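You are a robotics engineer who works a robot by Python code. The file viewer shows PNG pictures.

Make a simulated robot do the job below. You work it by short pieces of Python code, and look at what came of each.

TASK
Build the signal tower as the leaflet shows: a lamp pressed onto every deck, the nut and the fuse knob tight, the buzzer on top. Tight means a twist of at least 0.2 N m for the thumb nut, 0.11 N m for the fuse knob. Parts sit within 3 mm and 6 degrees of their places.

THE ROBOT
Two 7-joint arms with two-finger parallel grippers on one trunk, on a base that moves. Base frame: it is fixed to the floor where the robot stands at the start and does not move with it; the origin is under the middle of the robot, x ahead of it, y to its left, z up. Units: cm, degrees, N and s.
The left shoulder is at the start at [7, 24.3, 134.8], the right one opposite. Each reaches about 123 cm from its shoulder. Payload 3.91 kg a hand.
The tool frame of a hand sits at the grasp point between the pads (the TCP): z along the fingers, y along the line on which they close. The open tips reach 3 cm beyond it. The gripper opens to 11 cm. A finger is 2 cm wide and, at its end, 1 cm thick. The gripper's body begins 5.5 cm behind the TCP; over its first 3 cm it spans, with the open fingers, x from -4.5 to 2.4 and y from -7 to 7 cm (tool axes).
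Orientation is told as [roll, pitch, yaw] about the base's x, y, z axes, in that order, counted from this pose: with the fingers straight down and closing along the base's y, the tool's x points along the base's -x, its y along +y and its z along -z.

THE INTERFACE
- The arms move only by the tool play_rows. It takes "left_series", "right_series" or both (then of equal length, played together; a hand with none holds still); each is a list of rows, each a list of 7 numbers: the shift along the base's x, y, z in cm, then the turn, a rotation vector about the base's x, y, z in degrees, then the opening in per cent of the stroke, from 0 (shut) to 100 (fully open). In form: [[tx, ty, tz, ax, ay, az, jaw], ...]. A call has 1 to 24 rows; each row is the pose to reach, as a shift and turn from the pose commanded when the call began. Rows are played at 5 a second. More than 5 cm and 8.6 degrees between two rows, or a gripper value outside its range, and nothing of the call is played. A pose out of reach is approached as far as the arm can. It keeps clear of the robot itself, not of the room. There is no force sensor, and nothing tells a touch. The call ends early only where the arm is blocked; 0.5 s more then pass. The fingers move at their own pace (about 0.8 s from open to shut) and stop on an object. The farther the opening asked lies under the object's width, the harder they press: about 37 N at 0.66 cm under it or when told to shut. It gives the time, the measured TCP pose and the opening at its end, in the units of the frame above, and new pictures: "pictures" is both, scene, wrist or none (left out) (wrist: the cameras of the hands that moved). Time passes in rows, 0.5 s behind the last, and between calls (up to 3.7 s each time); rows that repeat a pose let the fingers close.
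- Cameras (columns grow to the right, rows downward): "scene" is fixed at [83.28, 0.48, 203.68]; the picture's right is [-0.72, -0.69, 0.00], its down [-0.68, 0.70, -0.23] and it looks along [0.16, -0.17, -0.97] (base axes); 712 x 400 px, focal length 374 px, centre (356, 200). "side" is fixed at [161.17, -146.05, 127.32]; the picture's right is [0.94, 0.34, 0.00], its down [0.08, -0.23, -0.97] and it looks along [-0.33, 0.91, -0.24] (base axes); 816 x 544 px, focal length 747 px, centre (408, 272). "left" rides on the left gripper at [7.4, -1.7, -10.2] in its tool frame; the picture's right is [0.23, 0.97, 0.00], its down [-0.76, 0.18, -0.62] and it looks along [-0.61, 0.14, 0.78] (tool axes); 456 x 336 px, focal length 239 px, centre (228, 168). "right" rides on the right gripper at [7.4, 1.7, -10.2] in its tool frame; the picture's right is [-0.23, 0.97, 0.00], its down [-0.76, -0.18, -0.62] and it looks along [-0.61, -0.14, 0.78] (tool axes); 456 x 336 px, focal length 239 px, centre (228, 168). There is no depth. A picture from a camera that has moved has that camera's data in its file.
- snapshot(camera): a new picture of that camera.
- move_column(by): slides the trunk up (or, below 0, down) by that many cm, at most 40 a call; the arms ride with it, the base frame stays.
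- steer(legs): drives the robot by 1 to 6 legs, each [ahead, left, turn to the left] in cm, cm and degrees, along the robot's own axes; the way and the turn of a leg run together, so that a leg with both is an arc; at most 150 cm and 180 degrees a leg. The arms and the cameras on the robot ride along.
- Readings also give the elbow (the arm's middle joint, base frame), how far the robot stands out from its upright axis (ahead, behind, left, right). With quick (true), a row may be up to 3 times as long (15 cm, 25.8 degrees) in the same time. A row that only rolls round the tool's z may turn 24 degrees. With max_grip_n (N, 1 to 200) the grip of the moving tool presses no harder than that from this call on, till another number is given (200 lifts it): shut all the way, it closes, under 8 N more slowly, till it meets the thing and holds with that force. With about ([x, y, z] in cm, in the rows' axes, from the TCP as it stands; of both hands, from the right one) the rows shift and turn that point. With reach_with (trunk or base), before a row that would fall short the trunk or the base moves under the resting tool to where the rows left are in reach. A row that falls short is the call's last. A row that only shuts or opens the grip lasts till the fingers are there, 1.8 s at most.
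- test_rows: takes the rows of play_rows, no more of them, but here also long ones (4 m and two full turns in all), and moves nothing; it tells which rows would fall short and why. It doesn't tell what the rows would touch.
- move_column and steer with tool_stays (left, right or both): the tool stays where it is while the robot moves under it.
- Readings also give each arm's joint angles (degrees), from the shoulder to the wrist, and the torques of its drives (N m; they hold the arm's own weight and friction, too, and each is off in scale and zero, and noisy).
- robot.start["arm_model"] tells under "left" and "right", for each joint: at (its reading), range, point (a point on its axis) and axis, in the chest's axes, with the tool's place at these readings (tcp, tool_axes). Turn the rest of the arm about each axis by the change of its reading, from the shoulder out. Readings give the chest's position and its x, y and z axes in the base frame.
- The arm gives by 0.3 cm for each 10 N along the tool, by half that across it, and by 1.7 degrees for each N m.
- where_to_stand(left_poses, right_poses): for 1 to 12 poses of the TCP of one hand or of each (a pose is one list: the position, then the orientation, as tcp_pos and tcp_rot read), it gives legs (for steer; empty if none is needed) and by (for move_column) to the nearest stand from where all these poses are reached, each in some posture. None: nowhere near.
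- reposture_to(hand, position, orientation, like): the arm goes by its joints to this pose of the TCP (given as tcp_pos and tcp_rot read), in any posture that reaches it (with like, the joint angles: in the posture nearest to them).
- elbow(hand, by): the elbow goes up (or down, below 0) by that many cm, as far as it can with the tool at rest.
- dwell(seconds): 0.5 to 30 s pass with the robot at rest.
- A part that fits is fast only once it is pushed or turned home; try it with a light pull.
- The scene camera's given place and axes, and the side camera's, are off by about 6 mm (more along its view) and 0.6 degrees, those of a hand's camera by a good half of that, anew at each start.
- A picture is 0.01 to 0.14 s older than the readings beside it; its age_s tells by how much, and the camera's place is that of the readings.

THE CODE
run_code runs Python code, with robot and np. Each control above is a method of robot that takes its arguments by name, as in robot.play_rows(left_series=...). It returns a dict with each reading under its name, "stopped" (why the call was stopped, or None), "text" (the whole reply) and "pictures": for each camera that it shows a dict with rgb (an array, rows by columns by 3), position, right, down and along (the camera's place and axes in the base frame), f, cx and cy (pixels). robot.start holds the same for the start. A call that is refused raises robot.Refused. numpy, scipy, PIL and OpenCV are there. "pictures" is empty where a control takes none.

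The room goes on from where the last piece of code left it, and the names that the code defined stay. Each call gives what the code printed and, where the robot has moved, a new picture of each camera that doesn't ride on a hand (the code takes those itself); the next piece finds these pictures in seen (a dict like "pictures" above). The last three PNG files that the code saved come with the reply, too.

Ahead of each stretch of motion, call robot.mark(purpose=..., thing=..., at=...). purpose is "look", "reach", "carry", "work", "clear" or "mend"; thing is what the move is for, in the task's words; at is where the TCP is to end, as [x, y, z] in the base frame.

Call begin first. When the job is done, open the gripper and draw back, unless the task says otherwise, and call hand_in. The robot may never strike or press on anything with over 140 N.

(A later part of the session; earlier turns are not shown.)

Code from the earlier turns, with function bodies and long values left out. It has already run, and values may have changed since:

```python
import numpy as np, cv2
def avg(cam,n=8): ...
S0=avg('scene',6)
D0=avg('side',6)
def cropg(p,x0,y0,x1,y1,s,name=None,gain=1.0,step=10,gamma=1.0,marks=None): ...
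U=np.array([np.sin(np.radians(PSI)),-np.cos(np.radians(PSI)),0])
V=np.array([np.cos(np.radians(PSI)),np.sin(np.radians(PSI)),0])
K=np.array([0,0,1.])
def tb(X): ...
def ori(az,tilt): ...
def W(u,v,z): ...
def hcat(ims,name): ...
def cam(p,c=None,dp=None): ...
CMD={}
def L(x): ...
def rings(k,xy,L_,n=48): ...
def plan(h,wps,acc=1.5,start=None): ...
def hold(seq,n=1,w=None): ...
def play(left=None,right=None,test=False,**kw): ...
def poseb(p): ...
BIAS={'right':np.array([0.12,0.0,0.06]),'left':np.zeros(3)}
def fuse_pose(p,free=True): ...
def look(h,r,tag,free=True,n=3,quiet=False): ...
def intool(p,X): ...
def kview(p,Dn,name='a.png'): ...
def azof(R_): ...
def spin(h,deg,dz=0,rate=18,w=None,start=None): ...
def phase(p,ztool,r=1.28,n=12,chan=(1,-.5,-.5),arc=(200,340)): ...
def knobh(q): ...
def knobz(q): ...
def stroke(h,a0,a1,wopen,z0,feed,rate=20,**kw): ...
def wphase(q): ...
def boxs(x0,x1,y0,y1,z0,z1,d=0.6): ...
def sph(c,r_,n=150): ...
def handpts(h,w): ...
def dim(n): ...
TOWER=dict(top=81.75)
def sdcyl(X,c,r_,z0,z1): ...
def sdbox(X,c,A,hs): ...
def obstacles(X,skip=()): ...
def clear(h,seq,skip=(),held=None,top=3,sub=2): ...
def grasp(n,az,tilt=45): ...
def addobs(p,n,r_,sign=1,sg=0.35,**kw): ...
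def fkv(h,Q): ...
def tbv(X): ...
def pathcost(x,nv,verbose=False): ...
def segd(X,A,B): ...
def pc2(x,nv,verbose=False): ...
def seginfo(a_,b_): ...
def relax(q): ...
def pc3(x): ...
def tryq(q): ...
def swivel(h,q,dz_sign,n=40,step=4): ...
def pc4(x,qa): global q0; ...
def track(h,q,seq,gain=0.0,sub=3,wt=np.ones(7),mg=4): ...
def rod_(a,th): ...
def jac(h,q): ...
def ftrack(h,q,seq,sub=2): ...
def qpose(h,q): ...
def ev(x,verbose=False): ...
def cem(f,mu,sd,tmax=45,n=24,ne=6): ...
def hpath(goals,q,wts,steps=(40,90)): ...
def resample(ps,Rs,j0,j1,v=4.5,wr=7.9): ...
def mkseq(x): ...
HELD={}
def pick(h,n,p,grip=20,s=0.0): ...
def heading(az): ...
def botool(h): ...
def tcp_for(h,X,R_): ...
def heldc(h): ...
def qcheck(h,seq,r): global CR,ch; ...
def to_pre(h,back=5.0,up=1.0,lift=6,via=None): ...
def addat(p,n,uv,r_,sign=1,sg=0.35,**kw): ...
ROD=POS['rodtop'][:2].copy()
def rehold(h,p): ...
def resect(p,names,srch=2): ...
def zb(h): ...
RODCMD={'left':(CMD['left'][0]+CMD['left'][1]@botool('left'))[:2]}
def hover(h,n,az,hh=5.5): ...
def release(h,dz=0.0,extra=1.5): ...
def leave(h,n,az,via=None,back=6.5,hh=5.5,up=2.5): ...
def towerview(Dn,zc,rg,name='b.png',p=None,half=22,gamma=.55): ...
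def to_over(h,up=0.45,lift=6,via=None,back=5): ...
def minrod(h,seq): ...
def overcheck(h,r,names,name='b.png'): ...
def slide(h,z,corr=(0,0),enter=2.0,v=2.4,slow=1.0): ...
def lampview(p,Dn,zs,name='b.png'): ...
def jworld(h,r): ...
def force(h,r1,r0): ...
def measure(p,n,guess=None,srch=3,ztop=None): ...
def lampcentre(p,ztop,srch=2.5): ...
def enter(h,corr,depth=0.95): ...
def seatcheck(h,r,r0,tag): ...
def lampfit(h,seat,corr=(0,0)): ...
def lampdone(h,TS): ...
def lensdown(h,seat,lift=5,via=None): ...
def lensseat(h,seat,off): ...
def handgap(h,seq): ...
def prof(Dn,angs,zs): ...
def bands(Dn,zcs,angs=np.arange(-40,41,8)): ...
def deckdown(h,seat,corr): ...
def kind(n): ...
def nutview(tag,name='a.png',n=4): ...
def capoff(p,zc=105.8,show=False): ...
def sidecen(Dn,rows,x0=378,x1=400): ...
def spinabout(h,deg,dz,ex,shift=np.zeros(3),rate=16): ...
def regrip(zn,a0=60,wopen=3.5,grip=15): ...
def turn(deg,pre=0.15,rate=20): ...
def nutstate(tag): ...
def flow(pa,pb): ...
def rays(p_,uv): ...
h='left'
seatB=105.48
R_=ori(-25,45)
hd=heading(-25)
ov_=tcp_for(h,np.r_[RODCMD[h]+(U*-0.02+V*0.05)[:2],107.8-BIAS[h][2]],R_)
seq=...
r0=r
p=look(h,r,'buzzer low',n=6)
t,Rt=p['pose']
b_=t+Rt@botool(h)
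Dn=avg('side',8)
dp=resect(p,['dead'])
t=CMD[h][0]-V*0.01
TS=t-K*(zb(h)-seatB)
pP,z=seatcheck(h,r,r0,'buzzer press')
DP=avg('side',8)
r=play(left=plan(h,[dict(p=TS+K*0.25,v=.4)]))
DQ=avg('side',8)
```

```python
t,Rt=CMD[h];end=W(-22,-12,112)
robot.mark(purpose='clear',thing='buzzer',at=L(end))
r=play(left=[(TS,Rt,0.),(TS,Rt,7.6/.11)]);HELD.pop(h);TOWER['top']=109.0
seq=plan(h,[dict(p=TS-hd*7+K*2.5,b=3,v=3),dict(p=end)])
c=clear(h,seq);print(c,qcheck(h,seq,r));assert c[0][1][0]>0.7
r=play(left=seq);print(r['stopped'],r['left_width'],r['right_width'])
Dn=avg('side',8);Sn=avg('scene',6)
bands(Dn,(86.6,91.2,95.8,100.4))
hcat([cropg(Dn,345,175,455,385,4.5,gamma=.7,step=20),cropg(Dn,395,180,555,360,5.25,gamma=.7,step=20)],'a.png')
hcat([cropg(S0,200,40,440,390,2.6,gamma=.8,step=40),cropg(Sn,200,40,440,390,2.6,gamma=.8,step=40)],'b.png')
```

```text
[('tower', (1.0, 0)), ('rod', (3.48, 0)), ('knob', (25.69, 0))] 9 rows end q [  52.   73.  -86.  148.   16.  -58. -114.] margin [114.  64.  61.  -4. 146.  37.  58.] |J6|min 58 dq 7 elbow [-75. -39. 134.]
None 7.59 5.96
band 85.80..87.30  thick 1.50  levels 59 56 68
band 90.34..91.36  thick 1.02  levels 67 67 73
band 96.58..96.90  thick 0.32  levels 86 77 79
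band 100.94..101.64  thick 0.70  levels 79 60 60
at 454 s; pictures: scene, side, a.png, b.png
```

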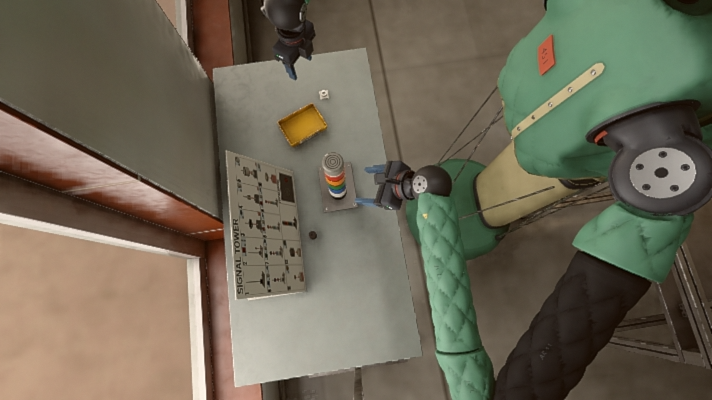

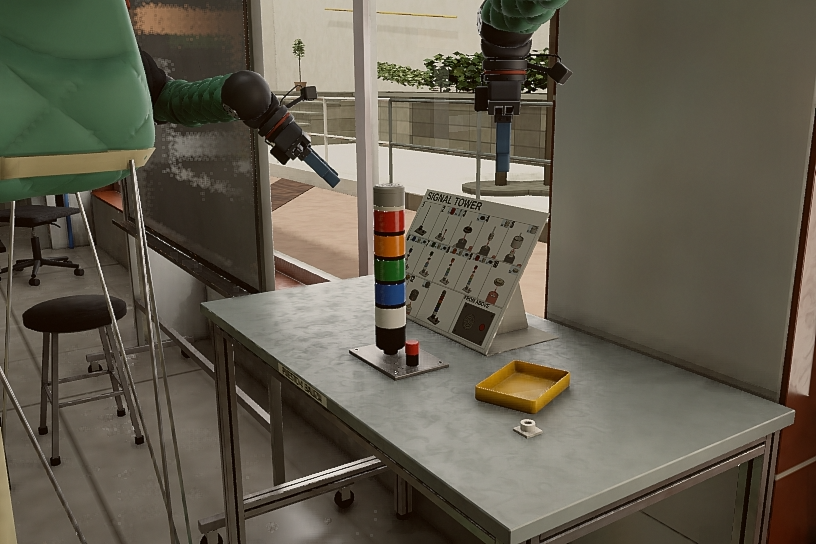

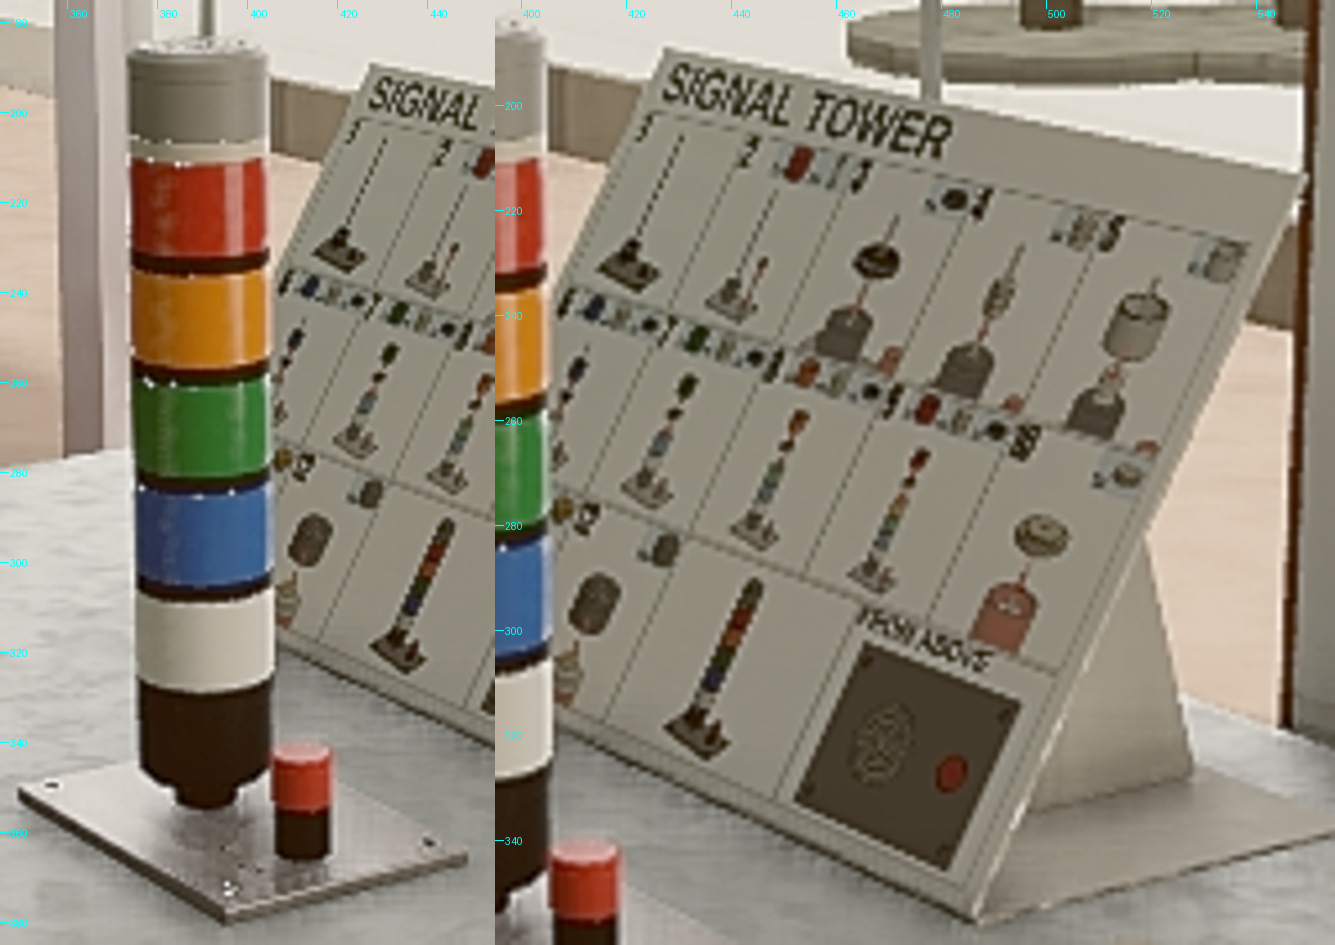

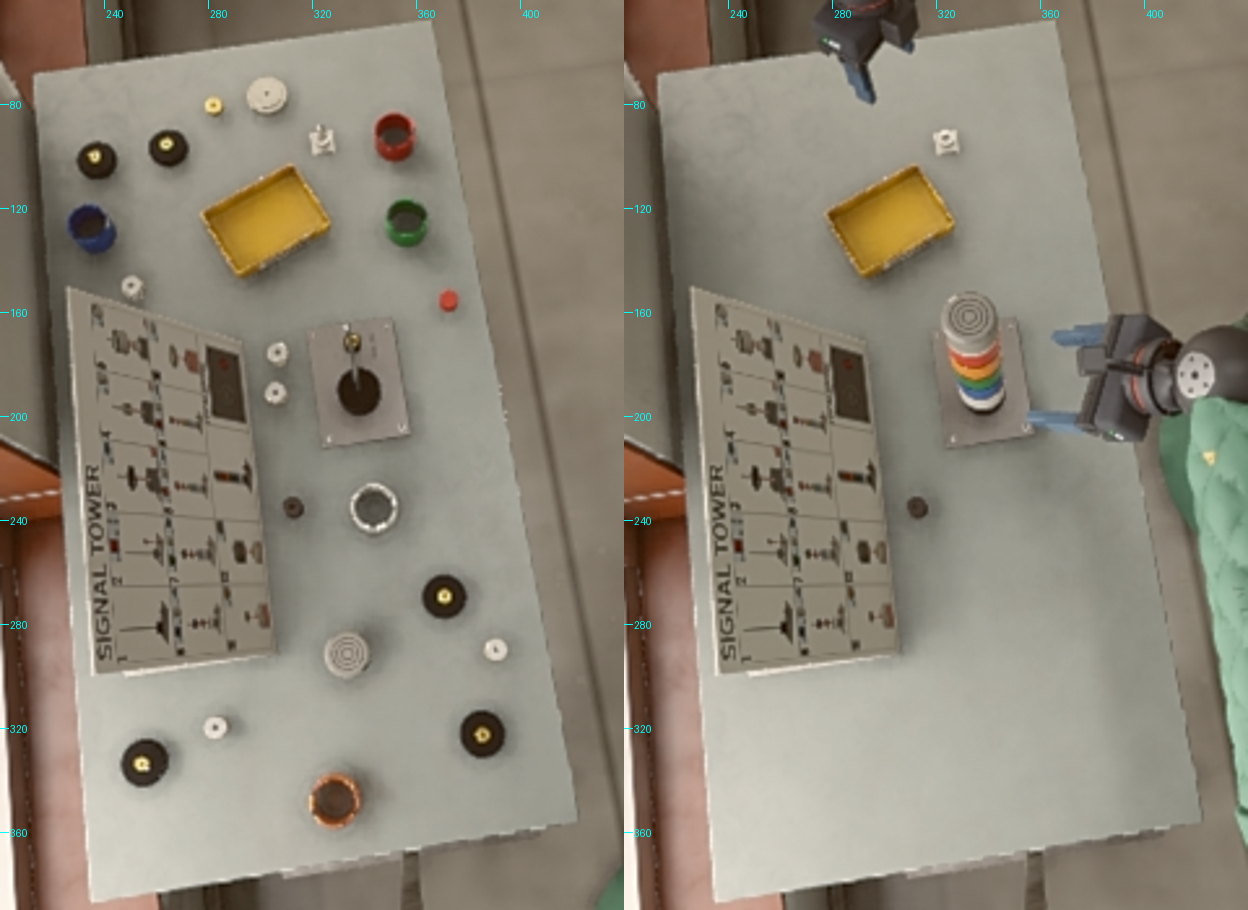

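```python
k=cam(D0);bands(Dn,(86.6,91.2,95.8,100.4))
print(r['text'])
```

```text
band 86.30..87.06  thick 0.76  levels 141 16 83
band 90.96..91.68  thick 0.72  levels 84 13 65
band 95.54..96.26  thick 0.72  levels 67 16 143
band 100.10..100.86  thick 0.76  levels 144 27 119
time_s: 454.3
left_tcp_pos: [99.27, -21.54, 111.62]
left_tcp_rot: [-0.1, 44.8, -152.3]
left_width: 7.59
left_joint angles: [53.7, 52.1, -85.6, 144.8, 15.3, -75.9, -110.3]
left_joint torques: [33.61, 10.03, 6.43, 8.56, -0.89, -0.61, 0.01]
left_elbow: [45.48, -0.42, 124.02]
left hand out of reach, approached as far as the arm can: row 5 (row 5: joint 4 at its end (1 is at the shoulder); short by 2.3 cm and 0.0 degrees)
right_tcp_pos: [135.06, -31.62, 117.06]
right_tcp_rot: [-0.1, -0.1, -167.4]
right_width: 5.96
right_joint angles: [94.4, 57.0, -105.7, 120.4, 85.6, -78.1, -76.3]
right_joint torques: [39.11, -0.17, 14.38, 2.73, 0.44, 0.05, -0.34]
right_elbow: [152.8, -77.79, 146.78]
left joints allow a turn about the tool's z of: [110.0, -280.0]
trunk travel left (down, up): [-89.9, 4.1]
robot x, y, heading: [74.89, -68.32, 52.7]
stands out: [72.4, 27.0, 72.7, 76.5]
chest position: [75.65, -67.4, 145.3]
chest axes: [[0.6057, 0.7956, -0.0078], [-0.7957, 0.6057, 0.0005], [0.0051, 0.0059, 1.0]]
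at 454 s; pictures: none, as the robot has not moved
```

```python
h='left';CMD[h]=(np.array(r['left_tcp_pos']),CMD[h][1])
end=W(-25,-3,111.5)
seq=plan(h,[dict(p=end,v=4)])
print(tb(CMD[h][0]),clear(h,seq),qcheck(h,seq,r))
tr=play(left=seq,test=True)
if 'every row is in reach' in tr['text']:
    robot.mark(purpose='clear',thing='buzzer',at=L(end))
    r=play(left=seq);print(r['text'][:420]);print(tb(np.array(r['left_tcp_pos'])))
Dn=avg('side',6);hcat([cropg(Dn,345,175,455,385,4.5,gamma=.7,step=20)],'a.png')
```

```text
[-8.51 -8.78] [('tower', (6.1, 0)), ('rod', (8.94, 0)), ('leaflet', (28.17, 6))] 7 rows end q [  57.   72.  -84.  138.   26.  -51. -121.] margin [113.  75.  62.   1. 138.  41.  51.] |J6|min 51 dq 5 elbow [-75. -37. 135.]
7 rows; every row is in reach
time_s: 456.9
left_tcp_pos: [89.66, -6.98, 111.56]
left_tcp_rot: [0.1, 44.9, -152.3]
left_width: 7.59
left_joint angles: [55.9, 73.4, -83.3, 139.5, 25.4, -51.2, -120.7]
left_joint torques: [26.41, 15.28, 7.47, 6.91, -0.96, -0.42, 0.05]
left_elbow: [29.42, -4.45, 135.27]
right_tcp_pos: [135.01, -31.53, 117.07]
right_tcp_rot: [0.0, -0.1, -167.4]
right_width: 5.96
right_joint angles: [94.3, 57.0, -105.8, 120.3, 85.6, -7
[-24.99  -3.05]
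at 457 s; pictures: scene, side, a.png
```

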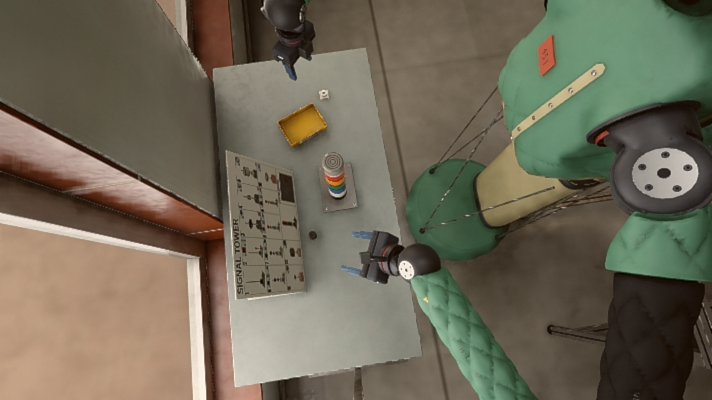

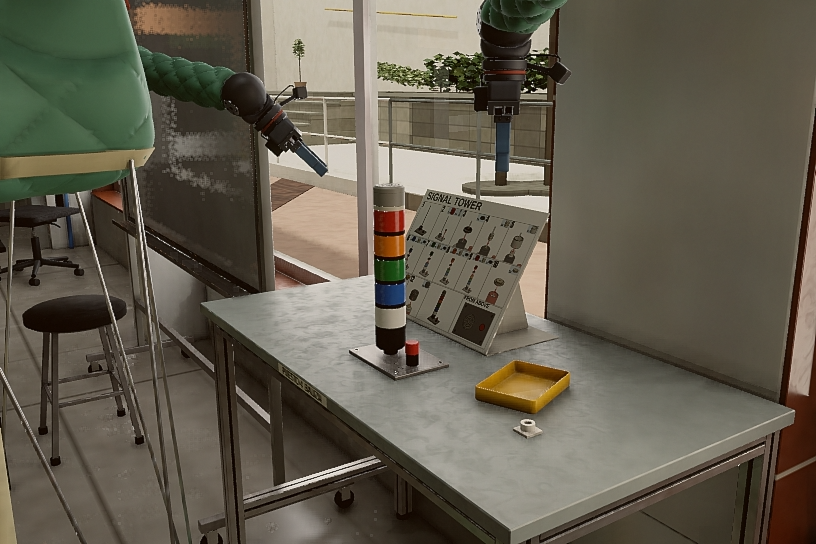

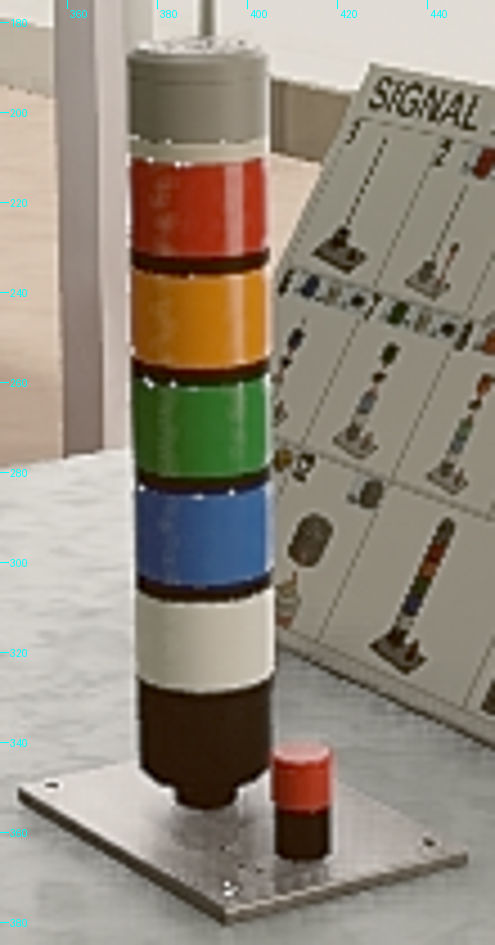

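Request:
hand_in()

```text
Handed in.
```

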